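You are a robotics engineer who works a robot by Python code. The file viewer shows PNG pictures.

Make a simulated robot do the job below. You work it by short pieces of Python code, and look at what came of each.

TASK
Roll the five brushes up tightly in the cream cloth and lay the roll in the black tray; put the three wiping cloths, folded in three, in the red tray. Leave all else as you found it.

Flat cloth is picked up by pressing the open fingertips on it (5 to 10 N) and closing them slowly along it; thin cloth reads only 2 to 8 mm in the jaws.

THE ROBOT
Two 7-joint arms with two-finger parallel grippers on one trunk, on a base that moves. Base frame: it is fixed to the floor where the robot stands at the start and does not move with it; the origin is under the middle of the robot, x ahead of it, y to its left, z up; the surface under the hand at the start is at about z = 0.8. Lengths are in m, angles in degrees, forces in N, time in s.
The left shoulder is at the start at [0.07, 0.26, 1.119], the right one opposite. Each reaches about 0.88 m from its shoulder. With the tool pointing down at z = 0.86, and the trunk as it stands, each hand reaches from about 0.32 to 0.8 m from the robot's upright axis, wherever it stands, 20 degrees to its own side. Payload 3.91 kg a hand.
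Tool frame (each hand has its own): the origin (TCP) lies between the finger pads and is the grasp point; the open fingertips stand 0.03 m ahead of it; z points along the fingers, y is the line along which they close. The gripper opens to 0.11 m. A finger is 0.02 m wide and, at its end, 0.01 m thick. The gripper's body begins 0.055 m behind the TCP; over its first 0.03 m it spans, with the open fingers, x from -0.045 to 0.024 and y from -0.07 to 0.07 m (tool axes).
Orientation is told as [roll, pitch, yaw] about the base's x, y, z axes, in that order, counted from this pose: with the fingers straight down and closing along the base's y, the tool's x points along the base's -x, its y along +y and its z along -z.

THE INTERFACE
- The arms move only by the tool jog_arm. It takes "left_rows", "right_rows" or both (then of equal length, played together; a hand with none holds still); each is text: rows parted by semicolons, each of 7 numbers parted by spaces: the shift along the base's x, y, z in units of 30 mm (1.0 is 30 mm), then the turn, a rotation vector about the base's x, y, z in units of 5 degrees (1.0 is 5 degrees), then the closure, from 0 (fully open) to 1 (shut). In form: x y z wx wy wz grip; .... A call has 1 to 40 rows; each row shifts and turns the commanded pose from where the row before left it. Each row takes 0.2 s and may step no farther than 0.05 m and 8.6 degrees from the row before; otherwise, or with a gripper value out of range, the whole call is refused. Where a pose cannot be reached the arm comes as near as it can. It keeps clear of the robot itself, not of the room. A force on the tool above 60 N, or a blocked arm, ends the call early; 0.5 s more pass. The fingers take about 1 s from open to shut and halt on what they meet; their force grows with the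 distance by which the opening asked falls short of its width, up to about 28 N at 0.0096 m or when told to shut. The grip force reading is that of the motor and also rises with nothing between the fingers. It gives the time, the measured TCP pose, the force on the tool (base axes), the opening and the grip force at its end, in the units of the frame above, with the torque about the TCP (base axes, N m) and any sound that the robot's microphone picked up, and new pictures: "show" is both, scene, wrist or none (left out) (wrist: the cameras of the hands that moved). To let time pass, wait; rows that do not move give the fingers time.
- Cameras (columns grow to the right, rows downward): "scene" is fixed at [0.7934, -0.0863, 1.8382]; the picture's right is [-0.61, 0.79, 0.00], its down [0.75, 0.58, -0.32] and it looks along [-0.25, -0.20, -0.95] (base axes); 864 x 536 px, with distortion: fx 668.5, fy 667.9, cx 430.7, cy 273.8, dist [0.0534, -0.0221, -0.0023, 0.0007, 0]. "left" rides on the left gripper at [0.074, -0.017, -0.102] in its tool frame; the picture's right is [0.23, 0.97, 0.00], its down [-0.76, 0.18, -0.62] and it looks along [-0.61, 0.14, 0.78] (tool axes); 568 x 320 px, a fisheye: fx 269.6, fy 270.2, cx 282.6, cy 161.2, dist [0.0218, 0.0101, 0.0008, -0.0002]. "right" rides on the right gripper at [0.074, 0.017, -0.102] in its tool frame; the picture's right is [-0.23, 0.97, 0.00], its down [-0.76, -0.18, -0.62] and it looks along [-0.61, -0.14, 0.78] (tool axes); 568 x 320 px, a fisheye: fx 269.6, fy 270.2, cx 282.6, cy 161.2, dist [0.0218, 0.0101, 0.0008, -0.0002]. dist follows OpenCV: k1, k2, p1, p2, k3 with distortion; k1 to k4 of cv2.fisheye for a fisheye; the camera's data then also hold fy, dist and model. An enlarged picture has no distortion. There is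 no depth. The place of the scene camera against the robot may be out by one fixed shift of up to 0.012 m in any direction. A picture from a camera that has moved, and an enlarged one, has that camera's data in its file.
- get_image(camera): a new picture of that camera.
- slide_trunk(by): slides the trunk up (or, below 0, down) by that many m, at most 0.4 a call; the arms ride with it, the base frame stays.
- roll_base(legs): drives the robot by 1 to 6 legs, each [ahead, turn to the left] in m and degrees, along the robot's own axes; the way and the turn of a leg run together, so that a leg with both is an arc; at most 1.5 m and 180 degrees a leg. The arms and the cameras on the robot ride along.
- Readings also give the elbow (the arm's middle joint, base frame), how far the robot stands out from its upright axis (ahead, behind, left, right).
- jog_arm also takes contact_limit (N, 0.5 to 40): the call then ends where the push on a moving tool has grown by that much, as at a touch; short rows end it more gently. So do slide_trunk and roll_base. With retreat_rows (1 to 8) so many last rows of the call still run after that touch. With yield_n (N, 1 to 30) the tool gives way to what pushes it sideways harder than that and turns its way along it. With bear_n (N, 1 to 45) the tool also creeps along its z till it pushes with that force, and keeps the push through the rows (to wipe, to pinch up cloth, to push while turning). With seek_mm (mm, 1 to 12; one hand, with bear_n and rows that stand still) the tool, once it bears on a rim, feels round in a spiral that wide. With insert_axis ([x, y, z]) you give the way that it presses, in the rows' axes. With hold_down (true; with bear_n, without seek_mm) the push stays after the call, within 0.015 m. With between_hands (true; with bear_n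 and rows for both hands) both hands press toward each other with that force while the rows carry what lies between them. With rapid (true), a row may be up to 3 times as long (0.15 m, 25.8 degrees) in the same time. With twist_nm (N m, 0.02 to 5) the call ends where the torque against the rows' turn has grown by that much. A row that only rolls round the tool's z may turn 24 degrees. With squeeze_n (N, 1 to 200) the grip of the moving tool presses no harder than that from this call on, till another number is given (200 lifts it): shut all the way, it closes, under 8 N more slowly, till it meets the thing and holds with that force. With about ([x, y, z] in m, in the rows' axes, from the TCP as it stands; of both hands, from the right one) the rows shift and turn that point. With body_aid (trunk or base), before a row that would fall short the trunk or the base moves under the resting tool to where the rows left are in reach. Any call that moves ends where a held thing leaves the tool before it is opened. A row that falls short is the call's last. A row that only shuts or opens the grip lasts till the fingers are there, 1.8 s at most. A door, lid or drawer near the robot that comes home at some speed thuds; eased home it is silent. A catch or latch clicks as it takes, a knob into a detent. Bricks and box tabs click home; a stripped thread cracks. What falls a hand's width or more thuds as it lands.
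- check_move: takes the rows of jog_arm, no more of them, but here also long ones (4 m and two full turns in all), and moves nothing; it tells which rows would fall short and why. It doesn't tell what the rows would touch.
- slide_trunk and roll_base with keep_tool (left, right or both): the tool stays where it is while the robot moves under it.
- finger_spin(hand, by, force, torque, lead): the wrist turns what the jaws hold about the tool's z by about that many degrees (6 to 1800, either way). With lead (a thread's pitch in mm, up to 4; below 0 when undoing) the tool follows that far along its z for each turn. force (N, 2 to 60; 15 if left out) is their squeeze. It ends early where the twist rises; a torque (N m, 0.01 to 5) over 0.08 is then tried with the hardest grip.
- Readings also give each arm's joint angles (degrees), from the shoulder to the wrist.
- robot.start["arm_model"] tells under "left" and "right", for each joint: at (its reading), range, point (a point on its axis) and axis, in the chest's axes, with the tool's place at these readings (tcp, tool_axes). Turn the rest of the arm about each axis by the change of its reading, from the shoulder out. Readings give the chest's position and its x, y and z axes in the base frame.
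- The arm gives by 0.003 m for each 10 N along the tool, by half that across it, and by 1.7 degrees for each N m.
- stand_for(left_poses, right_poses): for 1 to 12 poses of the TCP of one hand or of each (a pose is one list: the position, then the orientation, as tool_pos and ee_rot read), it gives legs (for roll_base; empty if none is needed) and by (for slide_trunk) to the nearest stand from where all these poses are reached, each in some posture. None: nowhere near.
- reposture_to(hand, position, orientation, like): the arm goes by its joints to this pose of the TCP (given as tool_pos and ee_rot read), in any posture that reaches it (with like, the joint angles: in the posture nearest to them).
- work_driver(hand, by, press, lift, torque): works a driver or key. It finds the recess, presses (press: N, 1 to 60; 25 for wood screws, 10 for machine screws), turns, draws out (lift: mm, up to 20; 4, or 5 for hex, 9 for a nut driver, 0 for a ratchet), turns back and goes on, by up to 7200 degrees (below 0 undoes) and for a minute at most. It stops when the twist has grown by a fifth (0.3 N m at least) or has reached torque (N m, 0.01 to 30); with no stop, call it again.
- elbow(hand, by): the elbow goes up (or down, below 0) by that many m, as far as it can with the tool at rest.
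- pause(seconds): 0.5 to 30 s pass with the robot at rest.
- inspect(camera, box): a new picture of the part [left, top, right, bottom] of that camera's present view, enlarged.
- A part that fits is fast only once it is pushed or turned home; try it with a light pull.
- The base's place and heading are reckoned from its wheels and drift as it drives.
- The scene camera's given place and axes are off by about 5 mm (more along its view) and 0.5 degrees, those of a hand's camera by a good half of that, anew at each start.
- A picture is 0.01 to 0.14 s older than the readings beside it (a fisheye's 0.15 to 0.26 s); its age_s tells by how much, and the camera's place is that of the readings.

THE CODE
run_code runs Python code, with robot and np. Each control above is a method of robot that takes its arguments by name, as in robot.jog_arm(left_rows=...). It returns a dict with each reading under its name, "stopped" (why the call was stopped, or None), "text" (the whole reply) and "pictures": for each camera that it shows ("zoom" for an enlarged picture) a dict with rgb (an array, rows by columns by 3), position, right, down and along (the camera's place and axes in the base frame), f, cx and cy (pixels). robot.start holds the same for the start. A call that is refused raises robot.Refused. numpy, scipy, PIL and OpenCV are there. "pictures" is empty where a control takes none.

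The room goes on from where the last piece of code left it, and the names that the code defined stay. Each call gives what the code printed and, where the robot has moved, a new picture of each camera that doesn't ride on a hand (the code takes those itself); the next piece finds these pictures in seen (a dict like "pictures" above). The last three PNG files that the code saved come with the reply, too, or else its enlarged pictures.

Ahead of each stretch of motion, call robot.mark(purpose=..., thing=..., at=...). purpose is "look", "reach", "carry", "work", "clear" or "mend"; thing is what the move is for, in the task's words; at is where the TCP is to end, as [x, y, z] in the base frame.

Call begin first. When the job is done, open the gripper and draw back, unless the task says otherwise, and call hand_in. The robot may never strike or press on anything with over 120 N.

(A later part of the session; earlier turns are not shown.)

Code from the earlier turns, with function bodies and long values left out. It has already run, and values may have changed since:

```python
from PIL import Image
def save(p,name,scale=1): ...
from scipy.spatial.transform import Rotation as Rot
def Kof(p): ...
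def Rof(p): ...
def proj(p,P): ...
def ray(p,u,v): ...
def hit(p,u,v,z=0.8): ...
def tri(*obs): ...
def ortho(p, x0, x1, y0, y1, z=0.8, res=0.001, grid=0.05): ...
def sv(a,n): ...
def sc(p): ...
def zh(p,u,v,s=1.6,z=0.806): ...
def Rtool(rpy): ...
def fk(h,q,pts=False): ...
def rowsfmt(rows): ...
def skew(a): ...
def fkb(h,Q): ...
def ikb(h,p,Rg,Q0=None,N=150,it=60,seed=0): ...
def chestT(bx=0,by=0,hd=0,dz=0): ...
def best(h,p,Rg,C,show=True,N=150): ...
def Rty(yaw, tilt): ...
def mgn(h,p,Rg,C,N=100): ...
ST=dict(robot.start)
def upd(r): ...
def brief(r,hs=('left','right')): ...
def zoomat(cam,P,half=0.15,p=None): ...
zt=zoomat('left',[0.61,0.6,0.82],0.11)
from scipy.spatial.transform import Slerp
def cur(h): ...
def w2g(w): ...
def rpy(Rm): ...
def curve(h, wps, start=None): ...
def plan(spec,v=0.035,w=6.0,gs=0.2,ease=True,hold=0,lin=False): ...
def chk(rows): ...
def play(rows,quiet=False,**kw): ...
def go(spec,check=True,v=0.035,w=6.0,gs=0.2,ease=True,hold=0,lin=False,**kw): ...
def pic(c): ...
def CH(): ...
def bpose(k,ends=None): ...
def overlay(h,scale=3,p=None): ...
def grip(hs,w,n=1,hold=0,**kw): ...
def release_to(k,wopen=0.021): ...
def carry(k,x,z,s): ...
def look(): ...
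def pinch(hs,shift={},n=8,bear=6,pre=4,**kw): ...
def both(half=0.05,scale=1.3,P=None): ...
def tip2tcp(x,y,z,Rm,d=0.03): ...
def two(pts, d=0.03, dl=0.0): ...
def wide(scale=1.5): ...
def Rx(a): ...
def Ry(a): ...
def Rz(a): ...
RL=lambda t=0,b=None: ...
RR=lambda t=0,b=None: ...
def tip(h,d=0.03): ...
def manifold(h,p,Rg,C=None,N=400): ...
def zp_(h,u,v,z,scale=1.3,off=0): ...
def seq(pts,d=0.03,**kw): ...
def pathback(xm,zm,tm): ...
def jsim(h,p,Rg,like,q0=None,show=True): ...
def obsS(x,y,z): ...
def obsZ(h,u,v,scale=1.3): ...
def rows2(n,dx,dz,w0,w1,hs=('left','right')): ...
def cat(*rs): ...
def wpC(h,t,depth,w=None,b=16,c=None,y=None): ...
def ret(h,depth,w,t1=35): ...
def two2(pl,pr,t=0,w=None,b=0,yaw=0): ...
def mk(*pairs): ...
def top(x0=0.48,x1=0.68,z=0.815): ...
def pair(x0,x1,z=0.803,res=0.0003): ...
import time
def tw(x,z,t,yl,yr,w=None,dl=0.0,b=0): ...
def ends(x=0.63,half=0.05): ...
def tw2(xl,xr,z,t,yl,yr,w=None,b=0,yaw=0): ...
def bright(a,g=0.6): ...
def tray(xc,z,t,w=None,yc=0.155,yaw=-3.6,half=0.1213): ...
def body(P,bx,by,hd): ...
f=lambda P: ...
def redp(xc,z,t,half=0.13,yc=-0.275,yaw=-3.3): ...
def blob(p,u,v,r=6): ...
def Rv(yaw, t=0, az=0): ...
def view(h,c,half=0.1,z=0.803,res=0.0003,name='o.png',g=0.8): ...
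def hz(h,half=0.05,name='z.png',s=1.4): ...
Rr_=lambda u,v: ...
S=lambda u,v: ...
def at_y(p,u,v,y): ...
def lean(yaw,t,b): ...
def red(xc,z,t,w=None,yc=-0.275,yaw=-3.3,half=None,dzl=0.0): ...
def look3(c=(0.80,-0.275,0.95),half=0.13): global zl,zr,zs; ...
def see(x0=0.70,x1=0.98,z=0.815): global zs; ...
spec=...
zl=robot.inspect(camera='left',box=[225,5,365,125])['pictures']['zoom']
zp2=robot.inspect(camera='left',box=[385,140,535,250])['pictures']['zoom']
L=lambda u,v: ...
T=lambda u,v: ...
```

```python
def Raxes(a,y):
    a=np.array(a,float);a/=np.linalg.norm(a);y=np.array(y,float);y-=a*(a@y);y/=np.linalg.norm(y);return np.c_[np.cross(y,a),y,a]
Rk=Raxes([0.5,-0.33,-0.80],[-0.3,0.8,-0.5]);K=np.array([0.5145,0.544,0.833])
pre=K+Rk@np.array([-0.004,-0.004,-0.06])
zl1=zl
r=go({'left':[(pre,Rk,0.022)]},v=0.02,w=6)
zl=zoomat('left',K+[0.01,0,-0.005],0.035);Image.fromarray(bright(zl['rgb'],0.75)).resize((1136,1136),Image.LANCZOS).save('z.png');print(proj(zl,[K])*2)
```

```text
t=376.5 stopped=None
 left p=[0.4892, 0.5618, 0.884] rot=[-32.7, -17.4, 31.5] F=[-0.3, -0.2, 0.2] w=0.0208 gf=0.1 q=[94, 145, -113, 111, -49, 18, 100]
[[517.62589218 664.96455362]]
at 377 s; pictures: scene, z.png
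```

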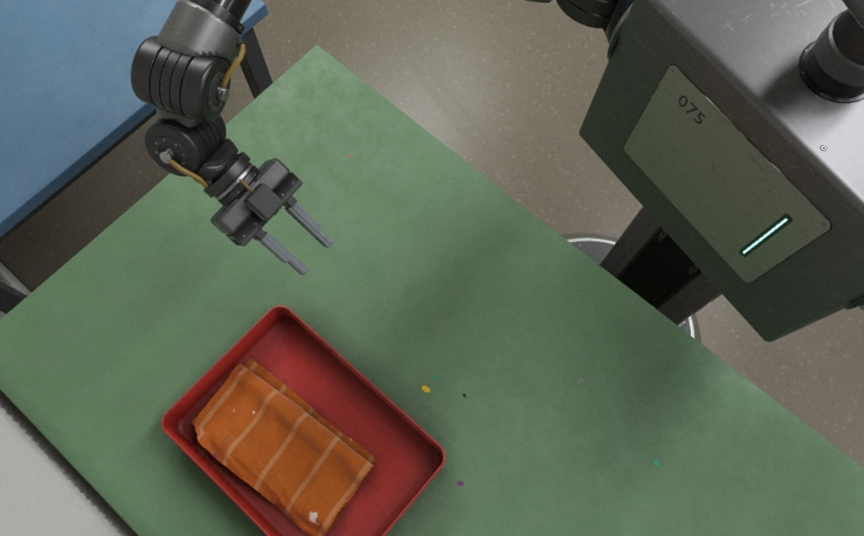

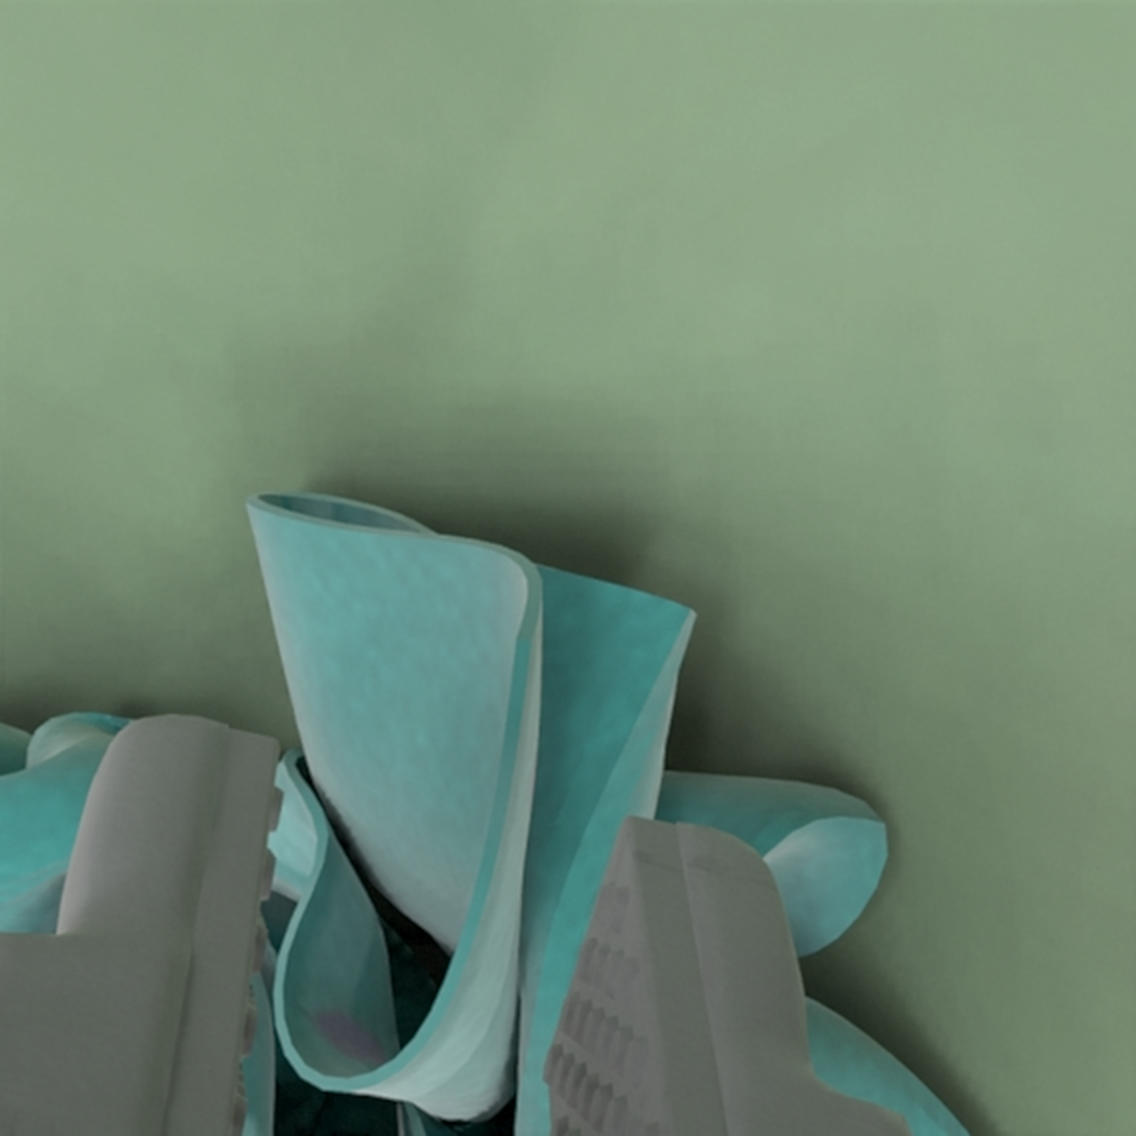

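```python
p,Rm=cur('left')
A=lambda u,v:(zl1,u/2,v/2);Bq=lambda u,v:(zl,u/2,v/2)
for nm,a,b in[('K',(452,282),(522,635)),('pleat',(515,295),(695,612)),('low',(160,470),(248,500)),('third',(700,410),(885,822)),('hem bend',(430,775),(335,1085))]:
    X,e=tri(A(*a),Bq(*b));print(nm,X.round(4),e,(Rm.T@(X-p)).round(4))
```

```text
K [0.5133 0.5431 0.8318] [0.0005, 0.0005] [0.0053 0.0046 0.0601]
pleat [0.5184 0.5503 0.8107] [0.0003, 0.0003] [0.0039 0.0197 0.0772]
low [0.5502 0.5163 0.8116] [0.0001, 0.0001] [-0.0053 -0.0176  0.1034]
third [0.5252 0.5753 0.8022] [0.0006, 0.0006] [-0.0116  0.0421  0.0791]
hem bend [0.5597 0.5587 0.8417] [0.002, 0.002] [-0.0432 -0.0019  0.0701]
at 377 s; pictures: none, as the robot has not moved
```

```python
tgt=p+Rm@np.array([-0.003,-0.002,0.049])
r=go({'left':[(tgt,Rk,0.021)]},v=0.014,quiet=True)
r=grip('left',0.0,squeeze_n=200);hz('left',0.04)
```

```text
t=378.8 stopped=None
 left p=[0.5164, 0.5457, 0.8466] rot=[-33.2, -17.9, 31.6] F=[-0.5, 0.0, 0.4] w=0.0019 gf=27.8 q=[95, 140, -124, 111, -38, 14, 102]
at 379 s; pictures: scene, z.png
```

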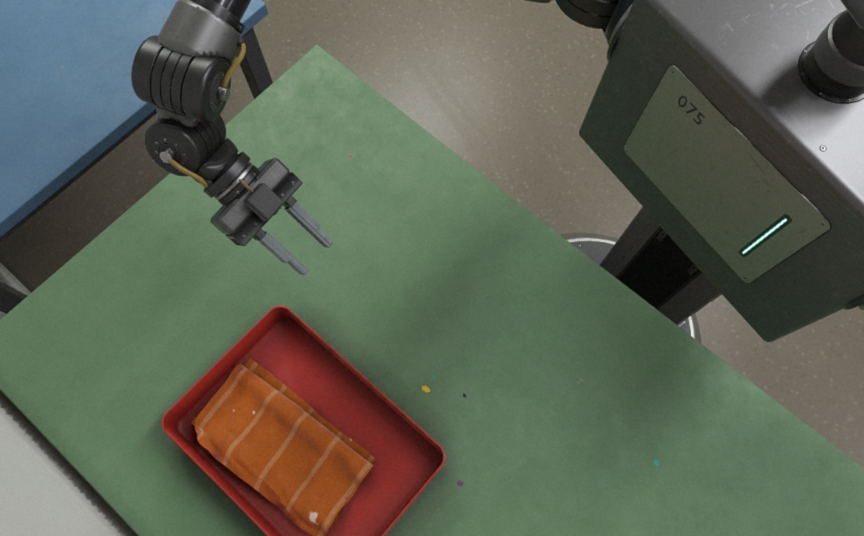

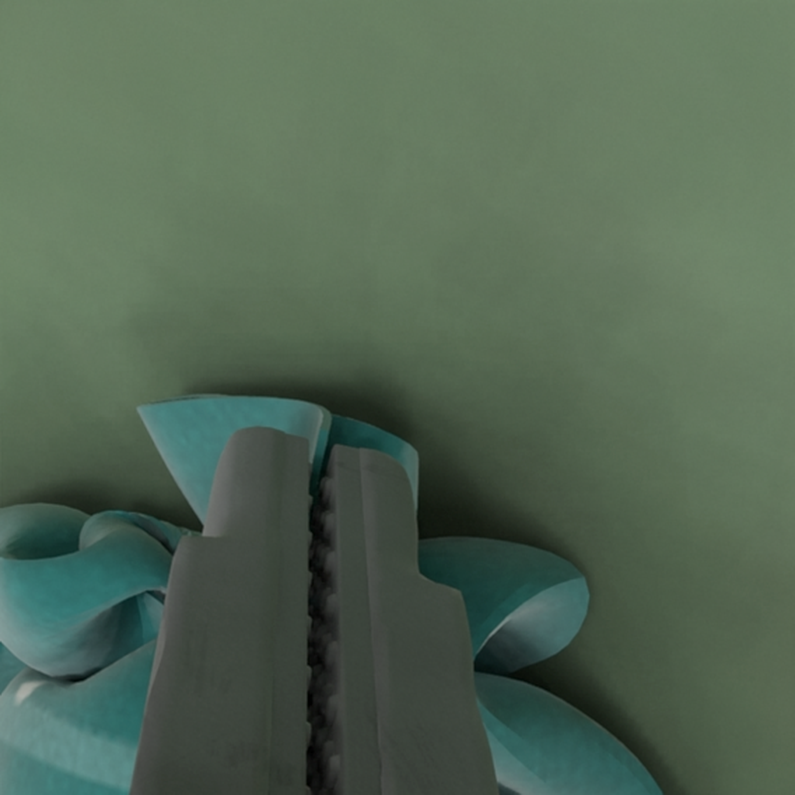

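```python
Rh=Rv(85,12,90)
wpsT=[([0.58,0.53,0.91],Rv(28,28,135),None),([0.70,0.43,0.97],Rv(28,22,125),None),([0.76,0.18,1.12],Rv(48,16,100),None),(tip2tcp(0.62,-0.16,1.265,Rh),Rh,None)]
print(chk(plan({'left':wpsT},v=0.045,w=7))[:300]);print(best('left',wpsT[-1][0],Rh,CH(),N=100))
```

```text
left hand would fall short: row 9, 10, 11, 12, 13, 14, 15, 16, 17, 18, 19, 20, 21, 22, 23 (row 9: joint 7 at its end (1 is at the shoulder); short by 0.038 m and 3.0 degrees; another posture of the arm reaches the last pose; with body_aid the robot looks for a place from which the rows are in reach)
(22, [144, 4, -101, 93, -62, 49, -66], [0.58, 0.16, 1.52])
at 379 s; pictures: scene
```

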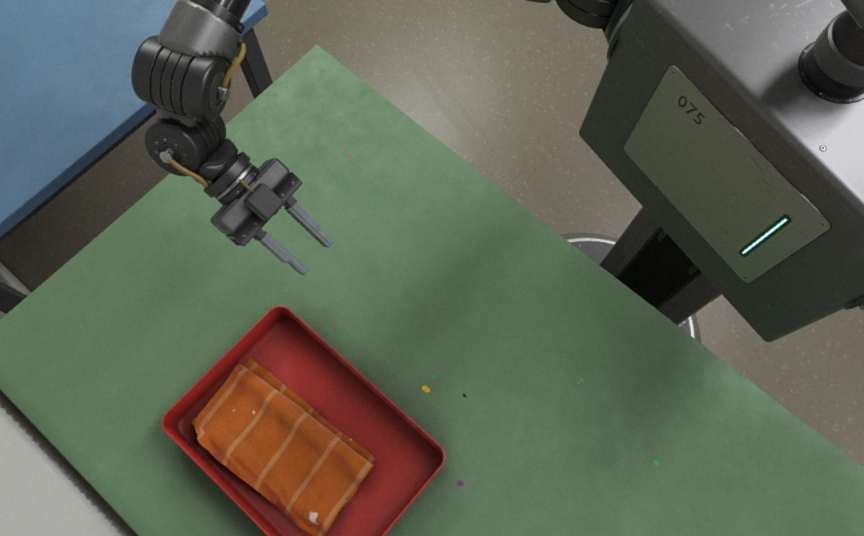

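```python
opts={'a':[([0.56,0.55,0.92],Rv(25,20,140),None),([0.715,0.44,0.95],Rv(5,20,125),None),([0.78,0.16,1.03],Rv(10,15,100),None),([0.70,-0.05,1.20],Rv(45,12,90),None),(tip2tcp(0.62,-0.16,1.265,Rh),Rh,None)],
'b':[([0.56,0.55,0.92],Rv(30,20,140),None),([0.715,0.44,0.95],Rv(30,20,125),None),([0.78,0.16,1.03],Rv(45,15,100),None),([0.70,-0.05,1.20],Rv(65,12,90),None),(tip2tcp(0.62,-0.16,1.265,Rh),Rh,None)],
'c':[([0.56,0.55,0.90],Rv(30,12,140),None),([0.715,0.44,0.92],Rv(30,12,125),None),([0.78,0.16,1.0],Rv(45,12,100),None),([0.70,-0.05,1.20],Rv(65,12,90),None),(tip2tcp(0.62,-0.16,1.265,Rh),Rh,None)],
'd':[([0.57,0.55,0.92],Rv(20,25,140),None),([0.72,0.44,0.95],Rv(-20,22,125),None),([0.78,0.16,1.03],Rv(-10,15,100),None),([0.70,-0.05,1.20],Rv(35,12,90),None),(tip2tcp(0.62,-0.16,1.265,Rh),Rh,None)]}
for k,w_ in opts.items(): print(k,chk(plan({'left':w_},v=0.045,w=7))[:260])
```

```text
a left hand would fall short: row 15, 16, 17, 18, 19, 20, 21, 22, 23, 24, 25, 26, 27, 28, 29, 30 (row 15: joint 5, 7 at its end (1 is at the shoulder); short by 0.017 m and 1.0 degrees; another posture of the arm reaches the last pose; with body_aid the robot lo
b left hand would fall short: row 11, 12, 13, 14, 15, 16, 17, 18, 19, 20, 21, 22, 23, 24, 25, 26, 27 (row 11: joint 7 at its end (1 is at the shoulder); short by 0.028 m and 2.0 degrees; another posture of the arm reaches the last pose; with body_aid the robot l
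c left hand would fall short: row 13, 14, 15, 16, 17, 18, 19, 20, 21, 22, 23, 24, 25, 26, 27, 28, 29, 30 (row 13: joint 7 at its end (1 is at the shoulder); short by 0.041 m and 2.0 degrees; another posture of the arm reaches the last pose; with body_aid the rob
d left hand would fall short: row 17, 18, 19, 20, 21, 22, 23, 24, 25, 26, 27, 28, 29, 30, 31 (row 17: joint 5, 7 at its end (1 is at the shoulder); short by 0.008 m and 1.0 degrees; another posture of the arm reaches the last pose; with body_aid the robot looks
at 379 s; pictures: scene
```

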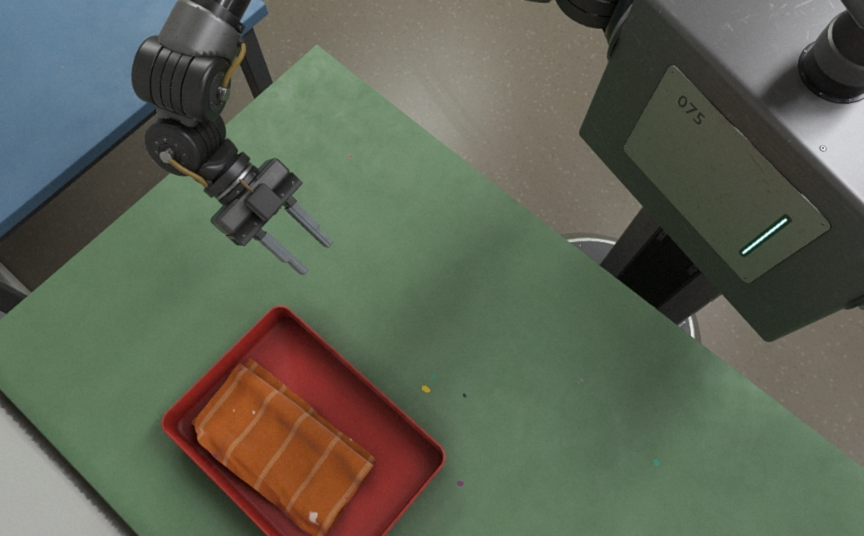

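```python
def trace(h,wps,n=4):
    C=CH();q=np.array(ST[h+'_joint angles'],float);p0,R0=cur(h)
    for p1,R1,_ in wps:
        for s in np.linspace(0,1,n+1)[1:]:
            p=p0+(np.array(p1)-p0)*s;Rm=(Slerp([0,1],Rot.from_matrix([R0,R1]))(s)).as_matrix()
            Q,mg,P=ikb(h,C[1].T@(p-C[0]),C[1].T@Rm,Q0=[q])
            if len(Q)==0: print('  lost at',p.round(2));return
            q=Q[0]
        print('  ',np.round(p1,2),q.round());p0,R0=np.array(p1),R1
trace('left',opts['b'])
Rh2=Rv(-95,12,90)
e=[([0.57,0.55,0.92],Rv(15,25,140),None),([0.72,0.44,0.95],Rv(-20,22,125),None),([0.78,0.16,1.03],Rv(-55,15,100),None),([0.70,-0.05,1.20],Rv(-80,12,90),None),(tip2tcp(0.62,-0.16,1.265,Rh2),Rh2,None)]
print(chk(plan({'left':e},v=0.045,w=7))[:260]);trace('left',e)
```

```text
   [0.56 0.55 0.92] [  79.  127. -100.  117.  -54.    8.  127.]
   [0.72 0.44 0.95] [ 80. 100. -86. 114. -66.   7. 152.]
  lost at [0.75 0.3  0.99]
every row is in reach
   [0.57 0.55 0.92] [  81.  128. -102.  115.  -50.   12.  110.]
   [0.72 0.44 0.95] [ 78. 100. -85. 113. -63.   8. 101.]
   [0.78 0.16 1.03] [ 98.  56. -87. 116. -82.   9. 114.]
   [ 0.7  -0.05  1.2 ] [121.  21. -86. 105. -84.  29. 117.]
   [ 0.62 -0.15  1.29] [134.   3. -85.  88. -84.  41. 106.]
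at 379 s; pictures: scene
```

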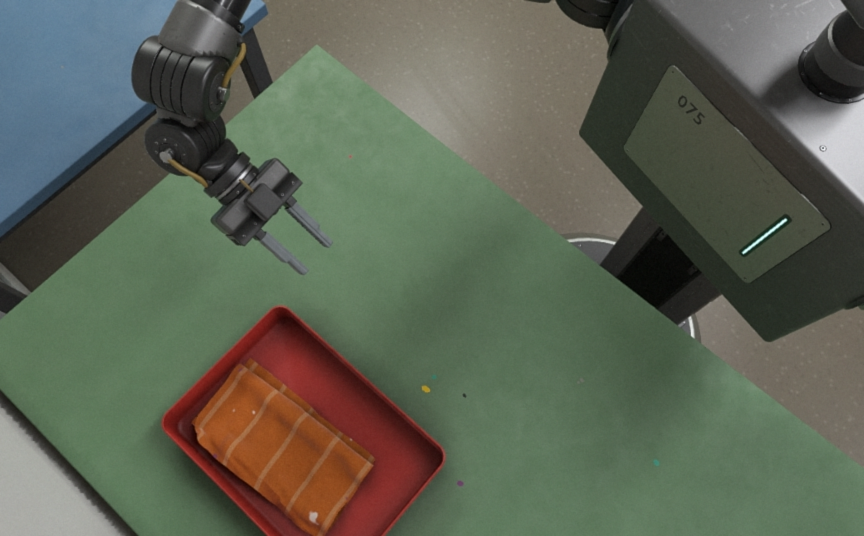

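```python
Rh=Rv(-270,14,90)
e=[([0.57,0.55,0.92],Rv(10,25,140),None),([0.72,0.44,0.96],Rv(-45,22,125),None),([0.77,0.18,1.07],Rv(-125,18,100),None),([0.69,-0.04,1.235],Rv(-205,15,90),None),(tip2tcp(0.62,-0.16,1.265,Rh),Rh,None)]
robot.mark(purpose='work',thing='teal wiping cloth, shake out by a corner',at=[0.62,-0.15,1.29])
r=go({'left':e},v=0.04,w=8.3)
time.sleep(2.5)
save(pic('right'),'w.png',2)
zs=zoomat('scene',[0.62,-0.17,1.03],0.12);Image.fromarray(bright(zs['rgb'],0.8)).save('zs.png');save(pic('left'),'wl.png',1.5)
```

```text
t=386.9 stopped=None
 left p=[0.6198, -0.1527, 1.2948] rot=[0.0, 14.4, 89.6] F=[0.0, 0.0, -0.1] w=0.0019 gf=27.7 q=[143, 6, -99, 95, -63, 46, -60]
at 390 s; pictures: scene, w.png, zs.png, wl.png
```

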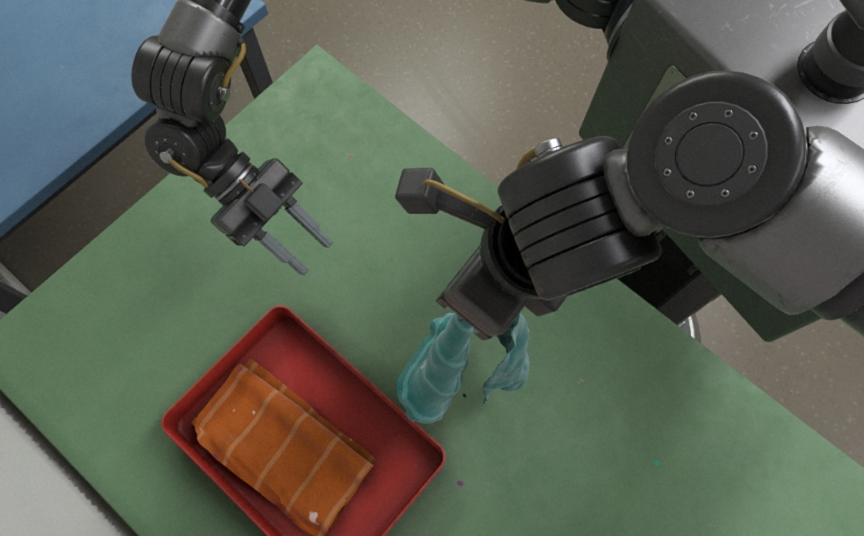

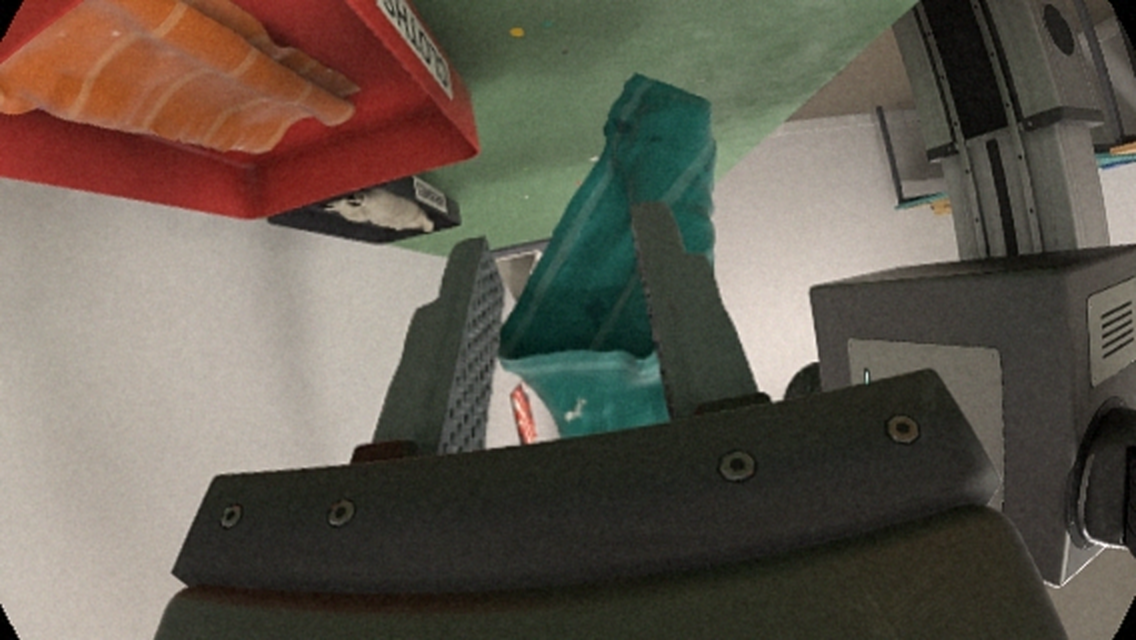

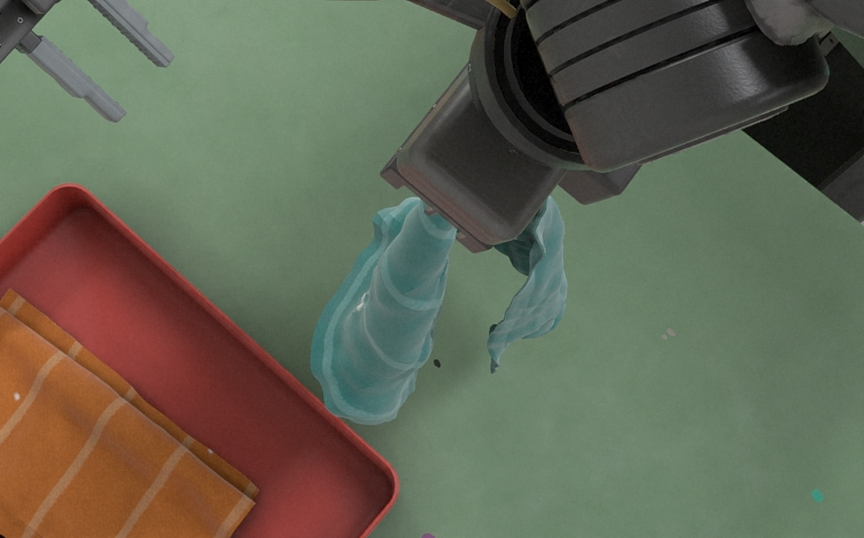

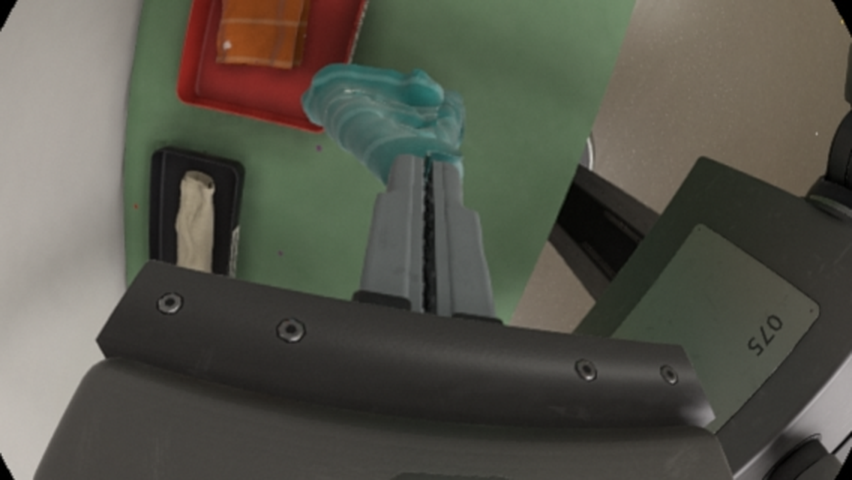

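```python
zl=robot.inspect(camera='left',box=[190,20,330,130])['pictures']['zoom'];Image.fromarray(bright(zl['rgb'],0.8)).resize((1136,1136),Image.LANCZOS).save('z.png')
zr=robot.inspect(camera='right',box=[235,110,385,230])['pictures']['zoom'];Image.fromarray(bright(zr['rgb'],0.7)).resize((1136,1136),Image.LANCZOS).save('zr.png')
zs=zoomat('scene',[0.63,-0.18,1.05],0.06);Image.fromarray(bright(zs['rgb'],0.8)).save('zs.png')
```

```text
at 394 s; pictures: z.png, zr.png, zs.png
```

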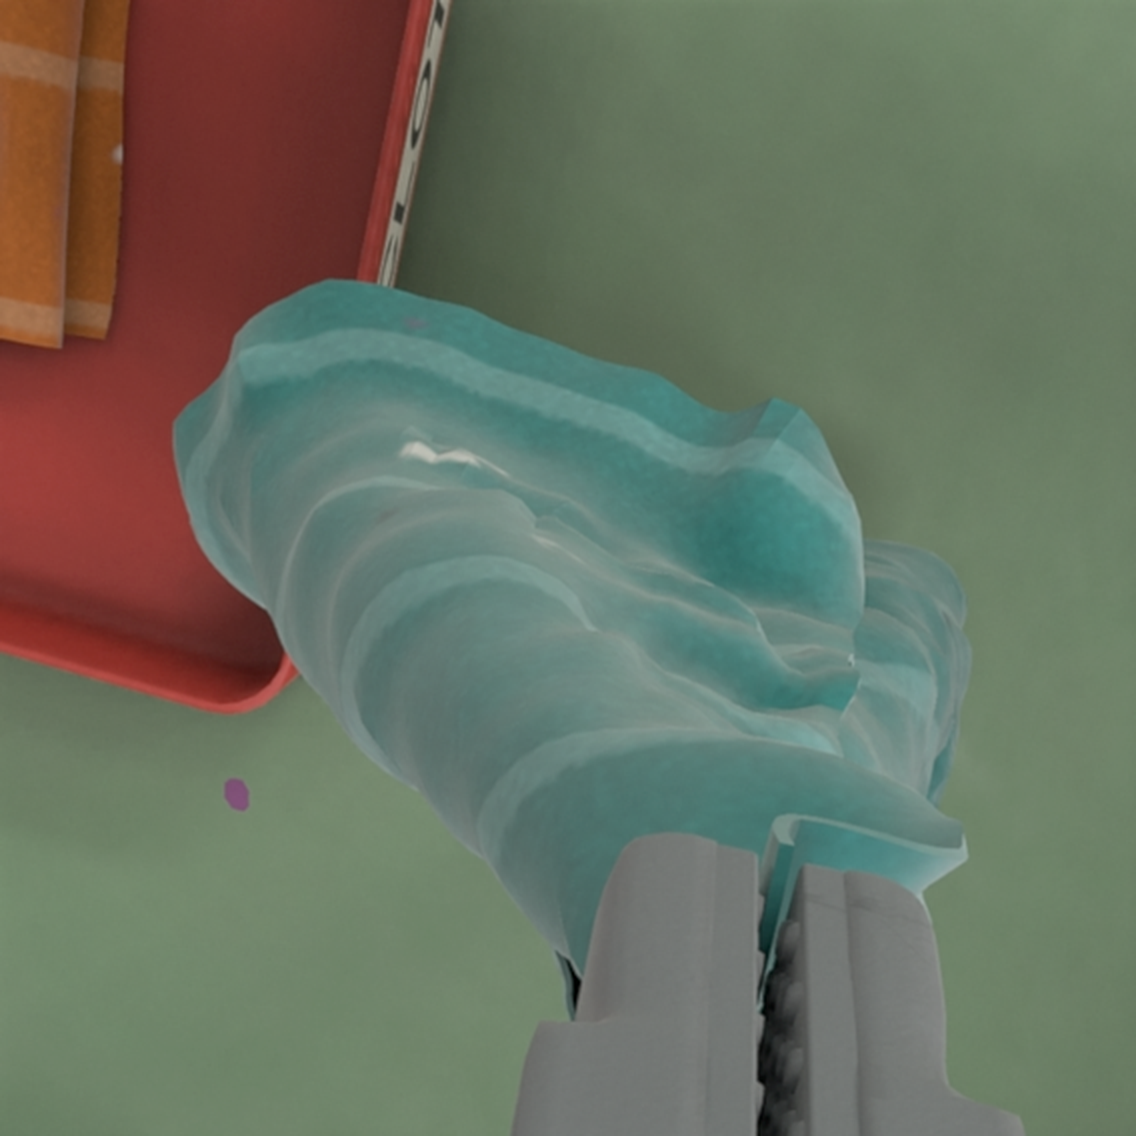

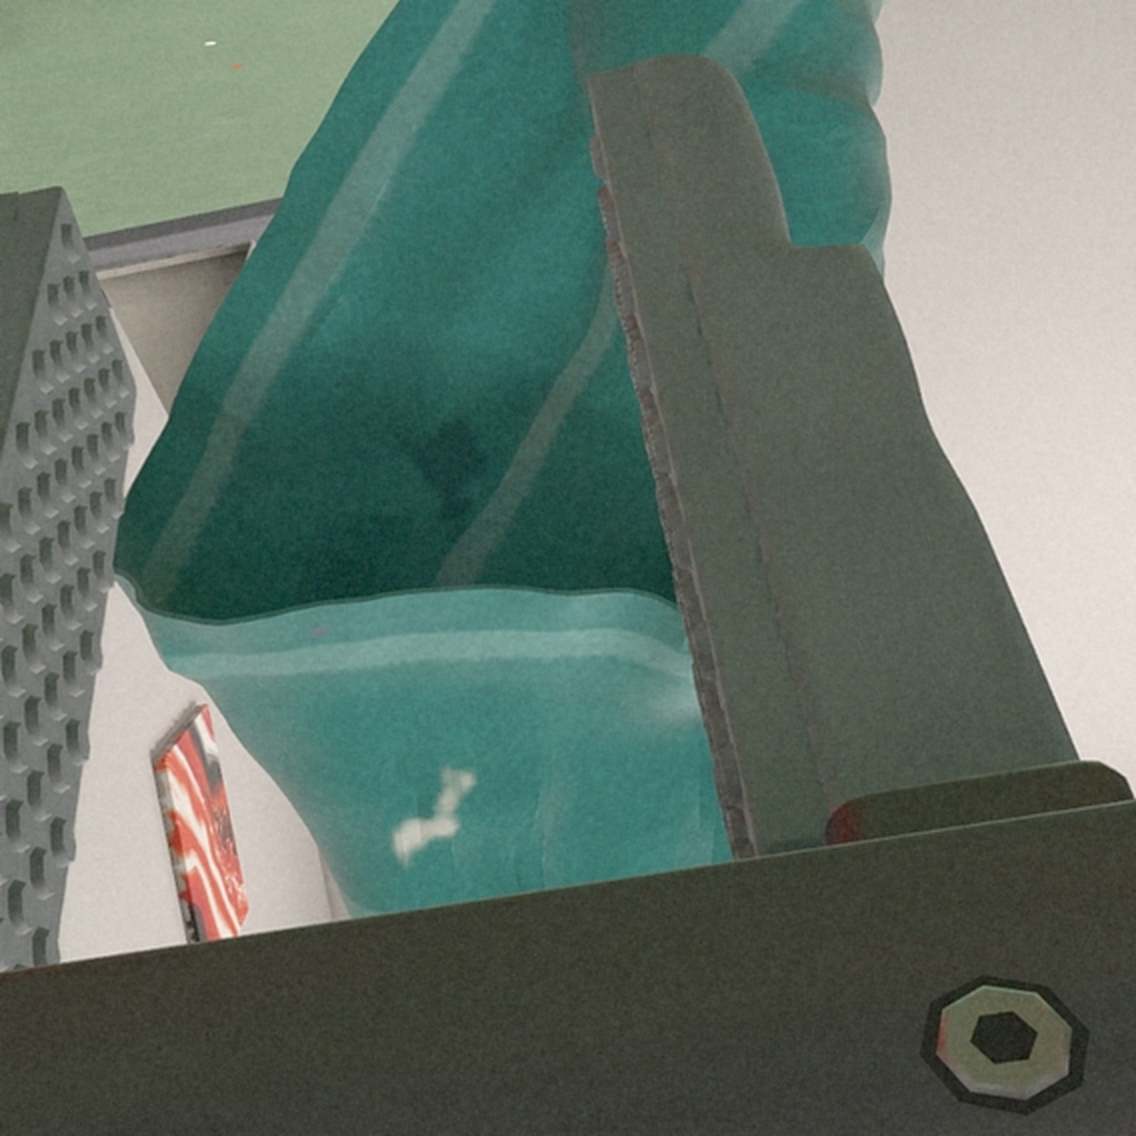

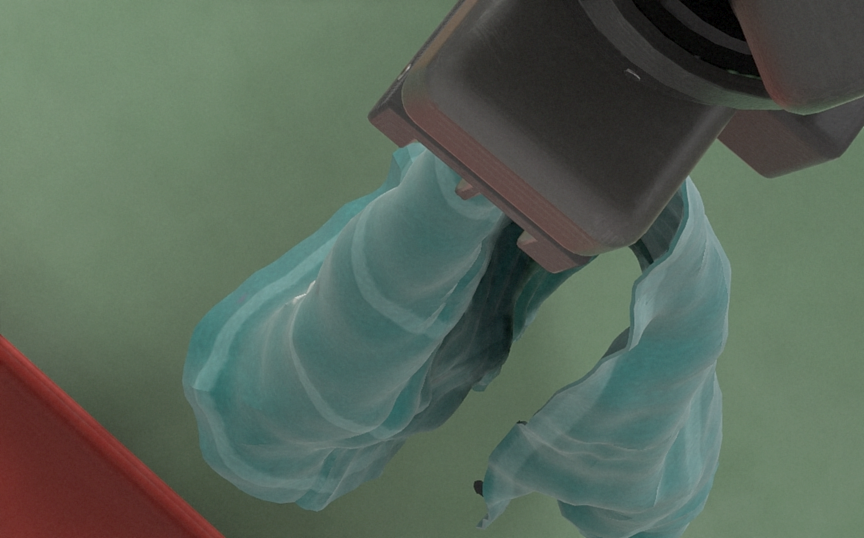

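```python
L=lambda u,v:(zl,u/2,v/2);Rq=lambda u,v:(zr,u/2,v/2);S=lambda u,v:(zs,u,v)
print('tip',tip('left'))
print('white',tri(L(415,452),Rq(408,838)),tri(L(415,452),S(302,295)))
print('purple',tri(L(415,322),Rq(318,631)))
print('kink',tri(L(780,400),Rq(635,592)),tri(L(780,400),S(392,155)))
for z in(1.02,1.04,1.06): print(z,hit(zl,812/2,425/2,z).round(3),hit(zl,850/2,505/2,z+0.012).round(3),(proj(zr,[hit(zl,812/2,425/2,z)])[0]*2).round())
```

```text
tip [ 0.61974791 -0.16016051  1.26574251]
white (array([ 0.66810733, -0.18014291,  1.07767134]), [0.0018, 0.0018]) (array([ 0.66605179, -0.18367125,  1.12332539]), [0.0008, 0.0008])
purple (array([ 0.67474803, -0.19832889,  1.03416216]), [0.0023, 0.0023])
kink (array([ 0.61411306, -0.20034241,  1.03670818]), [0.002, 0.002]) (array([ 0.61300264, -0.19768123,  1.08542619]), [0.0035, 0.0035])
1.02 [ 0.604 -0.198  1.02 ] [ 0.595 -0.186  1.032] [686. 485.]
1.04 [ 0.606 -0.198  1.04 ] [ 0.598 -0.187  1.052] [697. 599.]
1.06 [ 0.608 -0.198  1.06 ] [ 0.6   -0.187  1.072] [708. 713.]
at 394 s; pictures: none, as the robot has not moved
```

```python
robot.mark(purpose='reach',thing='teal wiping cloth, second corner',at=[0.65,-0.19,1.05])
Rg=Rz(-18)@Ry(-15)@Rx(76)@Rtool([0,0,90]);print(Rg.round(2))
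Qp=np.array([0.655,-0.178,1.046]);a=Rg[:,2]
p0,R0=cur('right');mid=Slerp([0,1],Rot.from_matrix([R0,Rg]))(0.5).as_matrix();end=Qp-a*0.135
Ra,Rb=Rv(90+42,12,90),Rv(90+85,10,90)
spec={'left':[(tip2tcp(0.62,-0.16,1.265,Ra),Ra,None),(tip2tcp(0.62,-0.16,1.265,Rb),Rb,None)],'right':[((p0+end)/2+[0,-0.015,0],mid,0.036),(end,Rg,0.034)]}
r=go(spec,v=0.02,w=7)
time.sleep(2.5)
zs=zoomat('scene',[0.64,-0.2,1.04],0.08);Image.fromarray(bright(zs['rgb'],0.8)).save('zs.png')
zr=zoomat('right',Qp,0.06);Image.fromarray(bright(zr['rgb'],0.7)).resize((1136,1136),Image.LANCZOS).save('z.png');print(proj(zr,[Qp])*2,proj(zs,[Qp]))
```

```text
[[ 0.16 -0.92  0.36]
 [-0.31  0.3   0.9 ]
 [-0.94 -0.26 -0.23]]
Traceback (most recent call last):
  File "code158", line 7, in <module>
    r=go(spec,v=0.02,w=7)
  File "code12", line 50, in go
    if 'every row is in reach' not in t or 'fall short' in t: raise RuntimeError(t)
                                                              ^^^^^^^^^^^^^^^^^^^^^
RuntimeError: right hand would fall short: row 21, 22, 23 (row 21: joint 5, 7 at its end (1 is at the shoulder); short by 0.008 m and 1.0 degrees; the last pose is in reach with the trunk moved by 0.1 m; with body_aid the robot looks for a place from which the rows are in reach)
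at 394 s; pictures: scene
```

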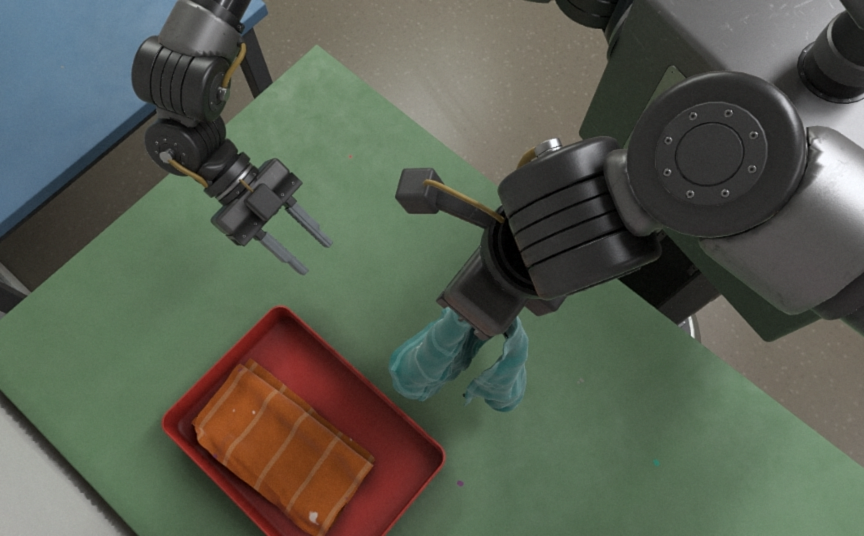

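```python
p0,R0=cur('right')
for yw,t,b in[(-18,-15,76),(-18,0,76),(-18,-15,62),(-18,0,62),(-35,-15,70),(-35,0,70),(-5,-15,65),(-18,10,70)]:
    Rg=Rz(yw)@Ry(t)@Rx(b)@Rtool([0,0,90]);a=Rg[:,2];end=Qp-a*0.135
    print(yw,t,b,chk(plan({'right':[(end,Rg,0.034),(Qp-a*0.01,Rg,0.034)]},v=0.02))[:110],best('right',Qp-a*0.01,Rg,CH(),N=80))
```

```text
-18 -15 76 every row is in reach (19, [126, 5, -128, 101, -39, 41, -131], [0.51, -0.37, 1.42])
-18 0 76 every row is in reach (25, [115, 5, -120, 86, -59, 56, -146], [0.54, -0.37, 1.37])
-18 -15 62 every row is in reach (21, [122, -2, -121, 93, -61, 44, -134], [0.54, -0.33, 1.4])
-18 0 62 every row is in reach (13, [122, -8, -134, 82, -54, 65, -142], [0.55, -0.29, 1.39])
-35 -15 70 every row is in reach (16, [113, 9, -107, 98, -68, 33, -121], [0.54, -0.4, 1.36])
-35 0 70 every row is in reach (24, [117, 7, -123, 90, -50, 54, -122], [0.53, -0.39, 1.38])
-5 -15 65 every row is in reach (11, [131, -7, -136, 97, -38, 48, -138], [0.52, -0.29, 1.44])
-18 10 70 every row is in reach (9, [113, -6, -128, 71, -74, 72, -163], [0.57, -0.31, 1.35])
at 396 s; pictures: scene
```

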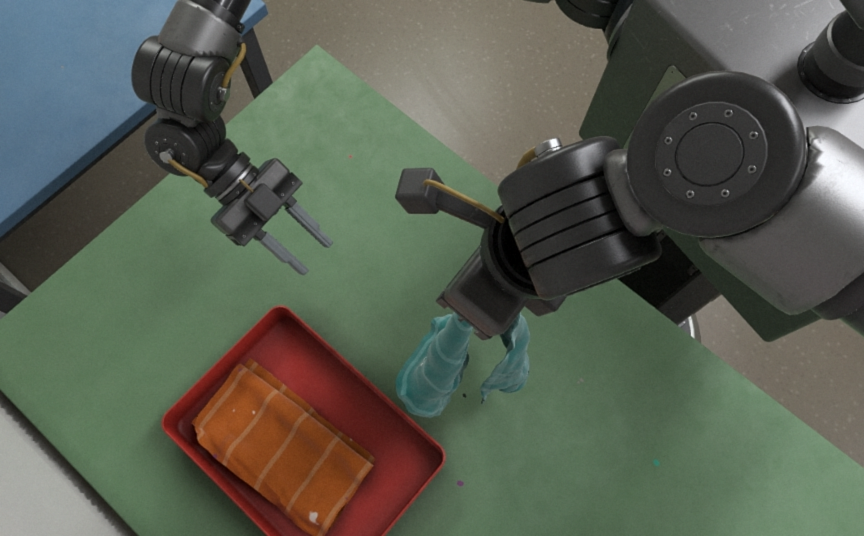

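```python
print(ST['right_joint angles'],ST['right_ee_rot'],ST['right_tool_pos'])
for yw,t,b in[(-18,-15,76),(-18,0,62)]:
    Rg=Rz(yw)@Ry(t)@Rx(b)@Rtool([0,0,90]);a=Rg[:,2];end=Qp-a*0.135
    print(rpy(Rg).round(),np.degrees((Rot.from_matrix(Rg)*Rot.from_matrix(R0).inv()).magnitude()))
    trace('right',[(end,Rg,0),(Qp-a*0.01,Rg,0)],n=8)
print(R0.round(2))
```

```text
[95.9, 52.0, -110.0, 88.2, -47.8, 54.6, 33.8] [0.5, -55.0, 89.6] [0.6304, -0.4096, 0.997]
[-48. -70. 118.] 108.41864821738781
  lost at [ 0.64 -0.38  1.02]
[  0. -62.  72.] 92.19028505748922
  lost at [ 0.64 -0.38  1.02]
[[ 0.57 -0.   -0.82]
 [ 0.67 -0.58  0.47]
 [-0.48 -0.82 -0.33]]
at 396 s; pictures: none, as the robot has not moved
```

```python
R0=np.diag([-1.,1,-1])
print(Rtool([0,0,0]).round(2),tip('left'),tip('right'))
Rg=Rz(-18)@Ry(-15)@Rx(76)@Rtool([0,0,90]);a=Rg[:,2];end=Qp-a*0.135
pc,Rc=cur('right');mid=Slerp([0,1],Rot.from_matrix([Rc,Rg]))(0.5).as_matrix()
Ra,Rb=Rv(90+42,12,90),Rv(90+85,10,90)
spec={'left':[(tip2tcp(0.62,-0.16,1.265,Ra),Ra,None),(tip2tcp(0.62,-0.16,1.265,Rb),Rb,None)],'right':[((pc+end)/2+[0,-0.015,0],mid,0.036),(end,Rg,0.034)]}
rows=plan(spec,v=0.02,w=6);print(len(rows['left']),chk(rows))
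trace('left',spec['left']);trace('right',spec['right']+[(Qp-a*0.01,Rg,0)])
```

```text
[[-1.  0.  0.]
 [ 0.  1.  0.]
 [ 0.  0. -1.]] [ 0.61974791 -0.16016051  1.26574251] [ 0.63030977 -0.38502515  0.97979336]
16 every row is in reach
   [ 0.62 -0.15  1.29] [140.   4. -95.  91. -72.  46. -23.]
   [ 0.62 -0.15  1.29] [138.   2. -90.  87. -80.  45.  16.]
   [ 0.62 -0.37  1.04] [ 87.  62. -97. 104. -32.  45.  47.]
   [ 0.61 -0.3   1.08] [ 79.  66. -91. 121. -14.  27.  56.]
   [ 0.65 -0.19  1.05] [ 75.  48. -92. 120. -11.  10.  57.]
at 396 s; pictures: scene
```

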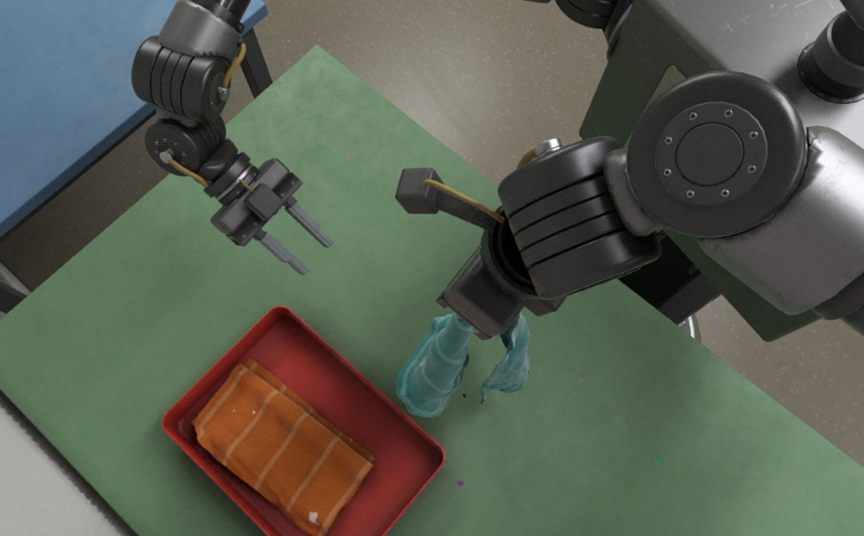

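```python
r=play(rows)
r=upd(robot.pause(seconds=2))
def seeR(P,hs=0.08,hr=0.06):
    global zs,zr
    zs=zoomat('scene',P,hs);zr=zoomat('right',P,hr)
    Image.fromarray(bright(zs['rgb'],0.8)).save('zs.png');Image.fromarray(bright(zr['rgb'],0.7)).resize((1136,1136),Image.LANCZOS).save('z.png');print(proj(zr,[P])*2,proj(zs,[P]))
seeR(Qp)
```

```text
t=399.6 stopped=None
 left p=[0.62, -0.1546, 1.2937] rot=[10.1, 0.6, 175.1] F=[-0.2, -0.2, -0.2] w=0.0019 gf=27.6 q=[143, 2, -99, 90, -68, 49, 21]
 right p=[0.6071, -0.3006, 1.0773] rot=[-48.0, -69.6, 118.3] F=[0.0, 0.1, -0.1] w=0.0353 gf=0.0 q=[78, 66, -90, 121, -14, 27, 56]
[[649.63297576 559.95250224]] [[401.50357929 260.0877611 ]]
at 402 s; pictures: scene, zs.png, z.png
```

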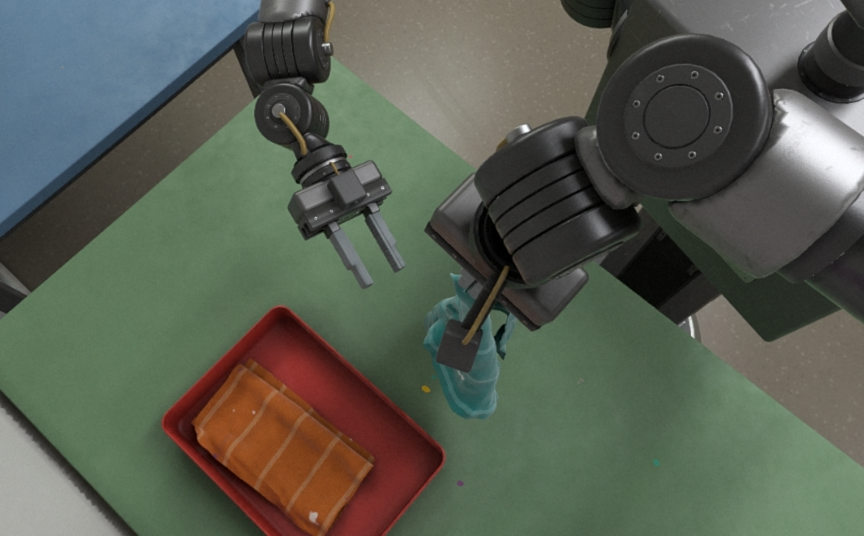

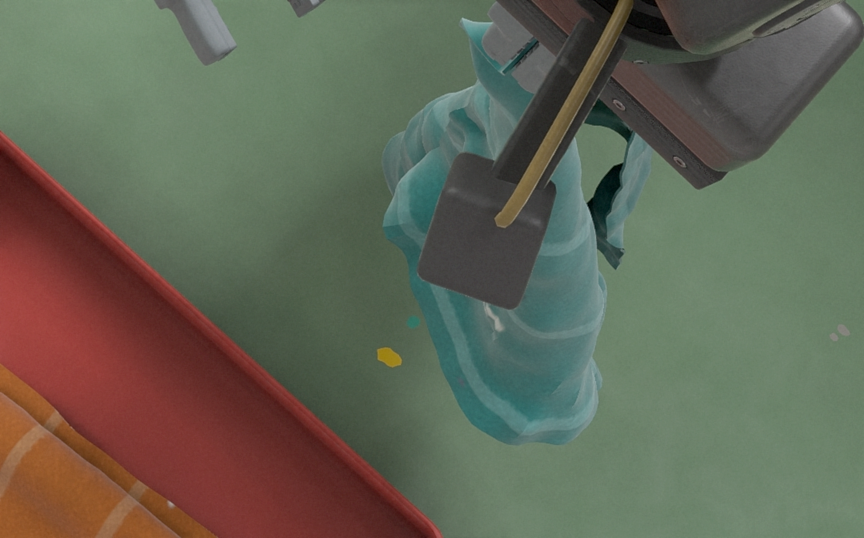

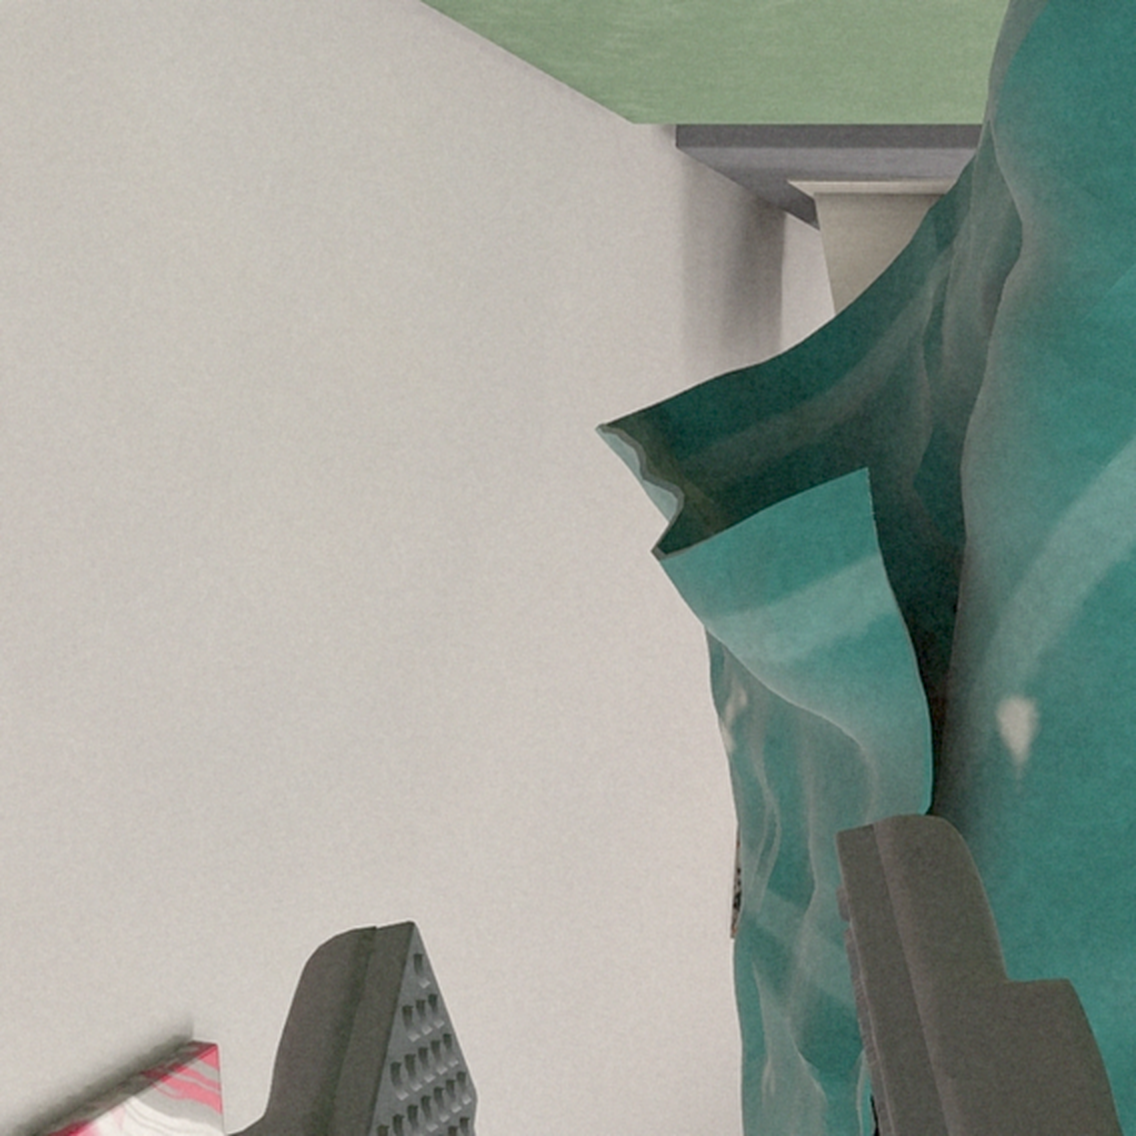

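```python
ims=[]
for k in range(6):
    p=pic('right');ims.append(bright(p['rgb'][90:230,230:370],0.7));r=robot.pause(seconds=0.5)
Image.fromarray(np.hstack(ims)).resize((140*6*2,280),Image.LANCZOS).save('seq.png')
zs=zoomat('scene',Qp,0.05);zr=zoomat('right',Qp,0.05);zl=zoomat('left',Qp,0.05)
Image.fromarray(bright(zs['rgb'],0.8)).save('zs.png');Image.fromarray(np.hstack([bright(zl['rgb'],0.8),bright(zr['rgb'],0.7)])).resize((1704,852),Image.LANCZOS).save('z.png')
```

```text
at 406 s; pictures: scene, seq.png, zs.png, z.png
```

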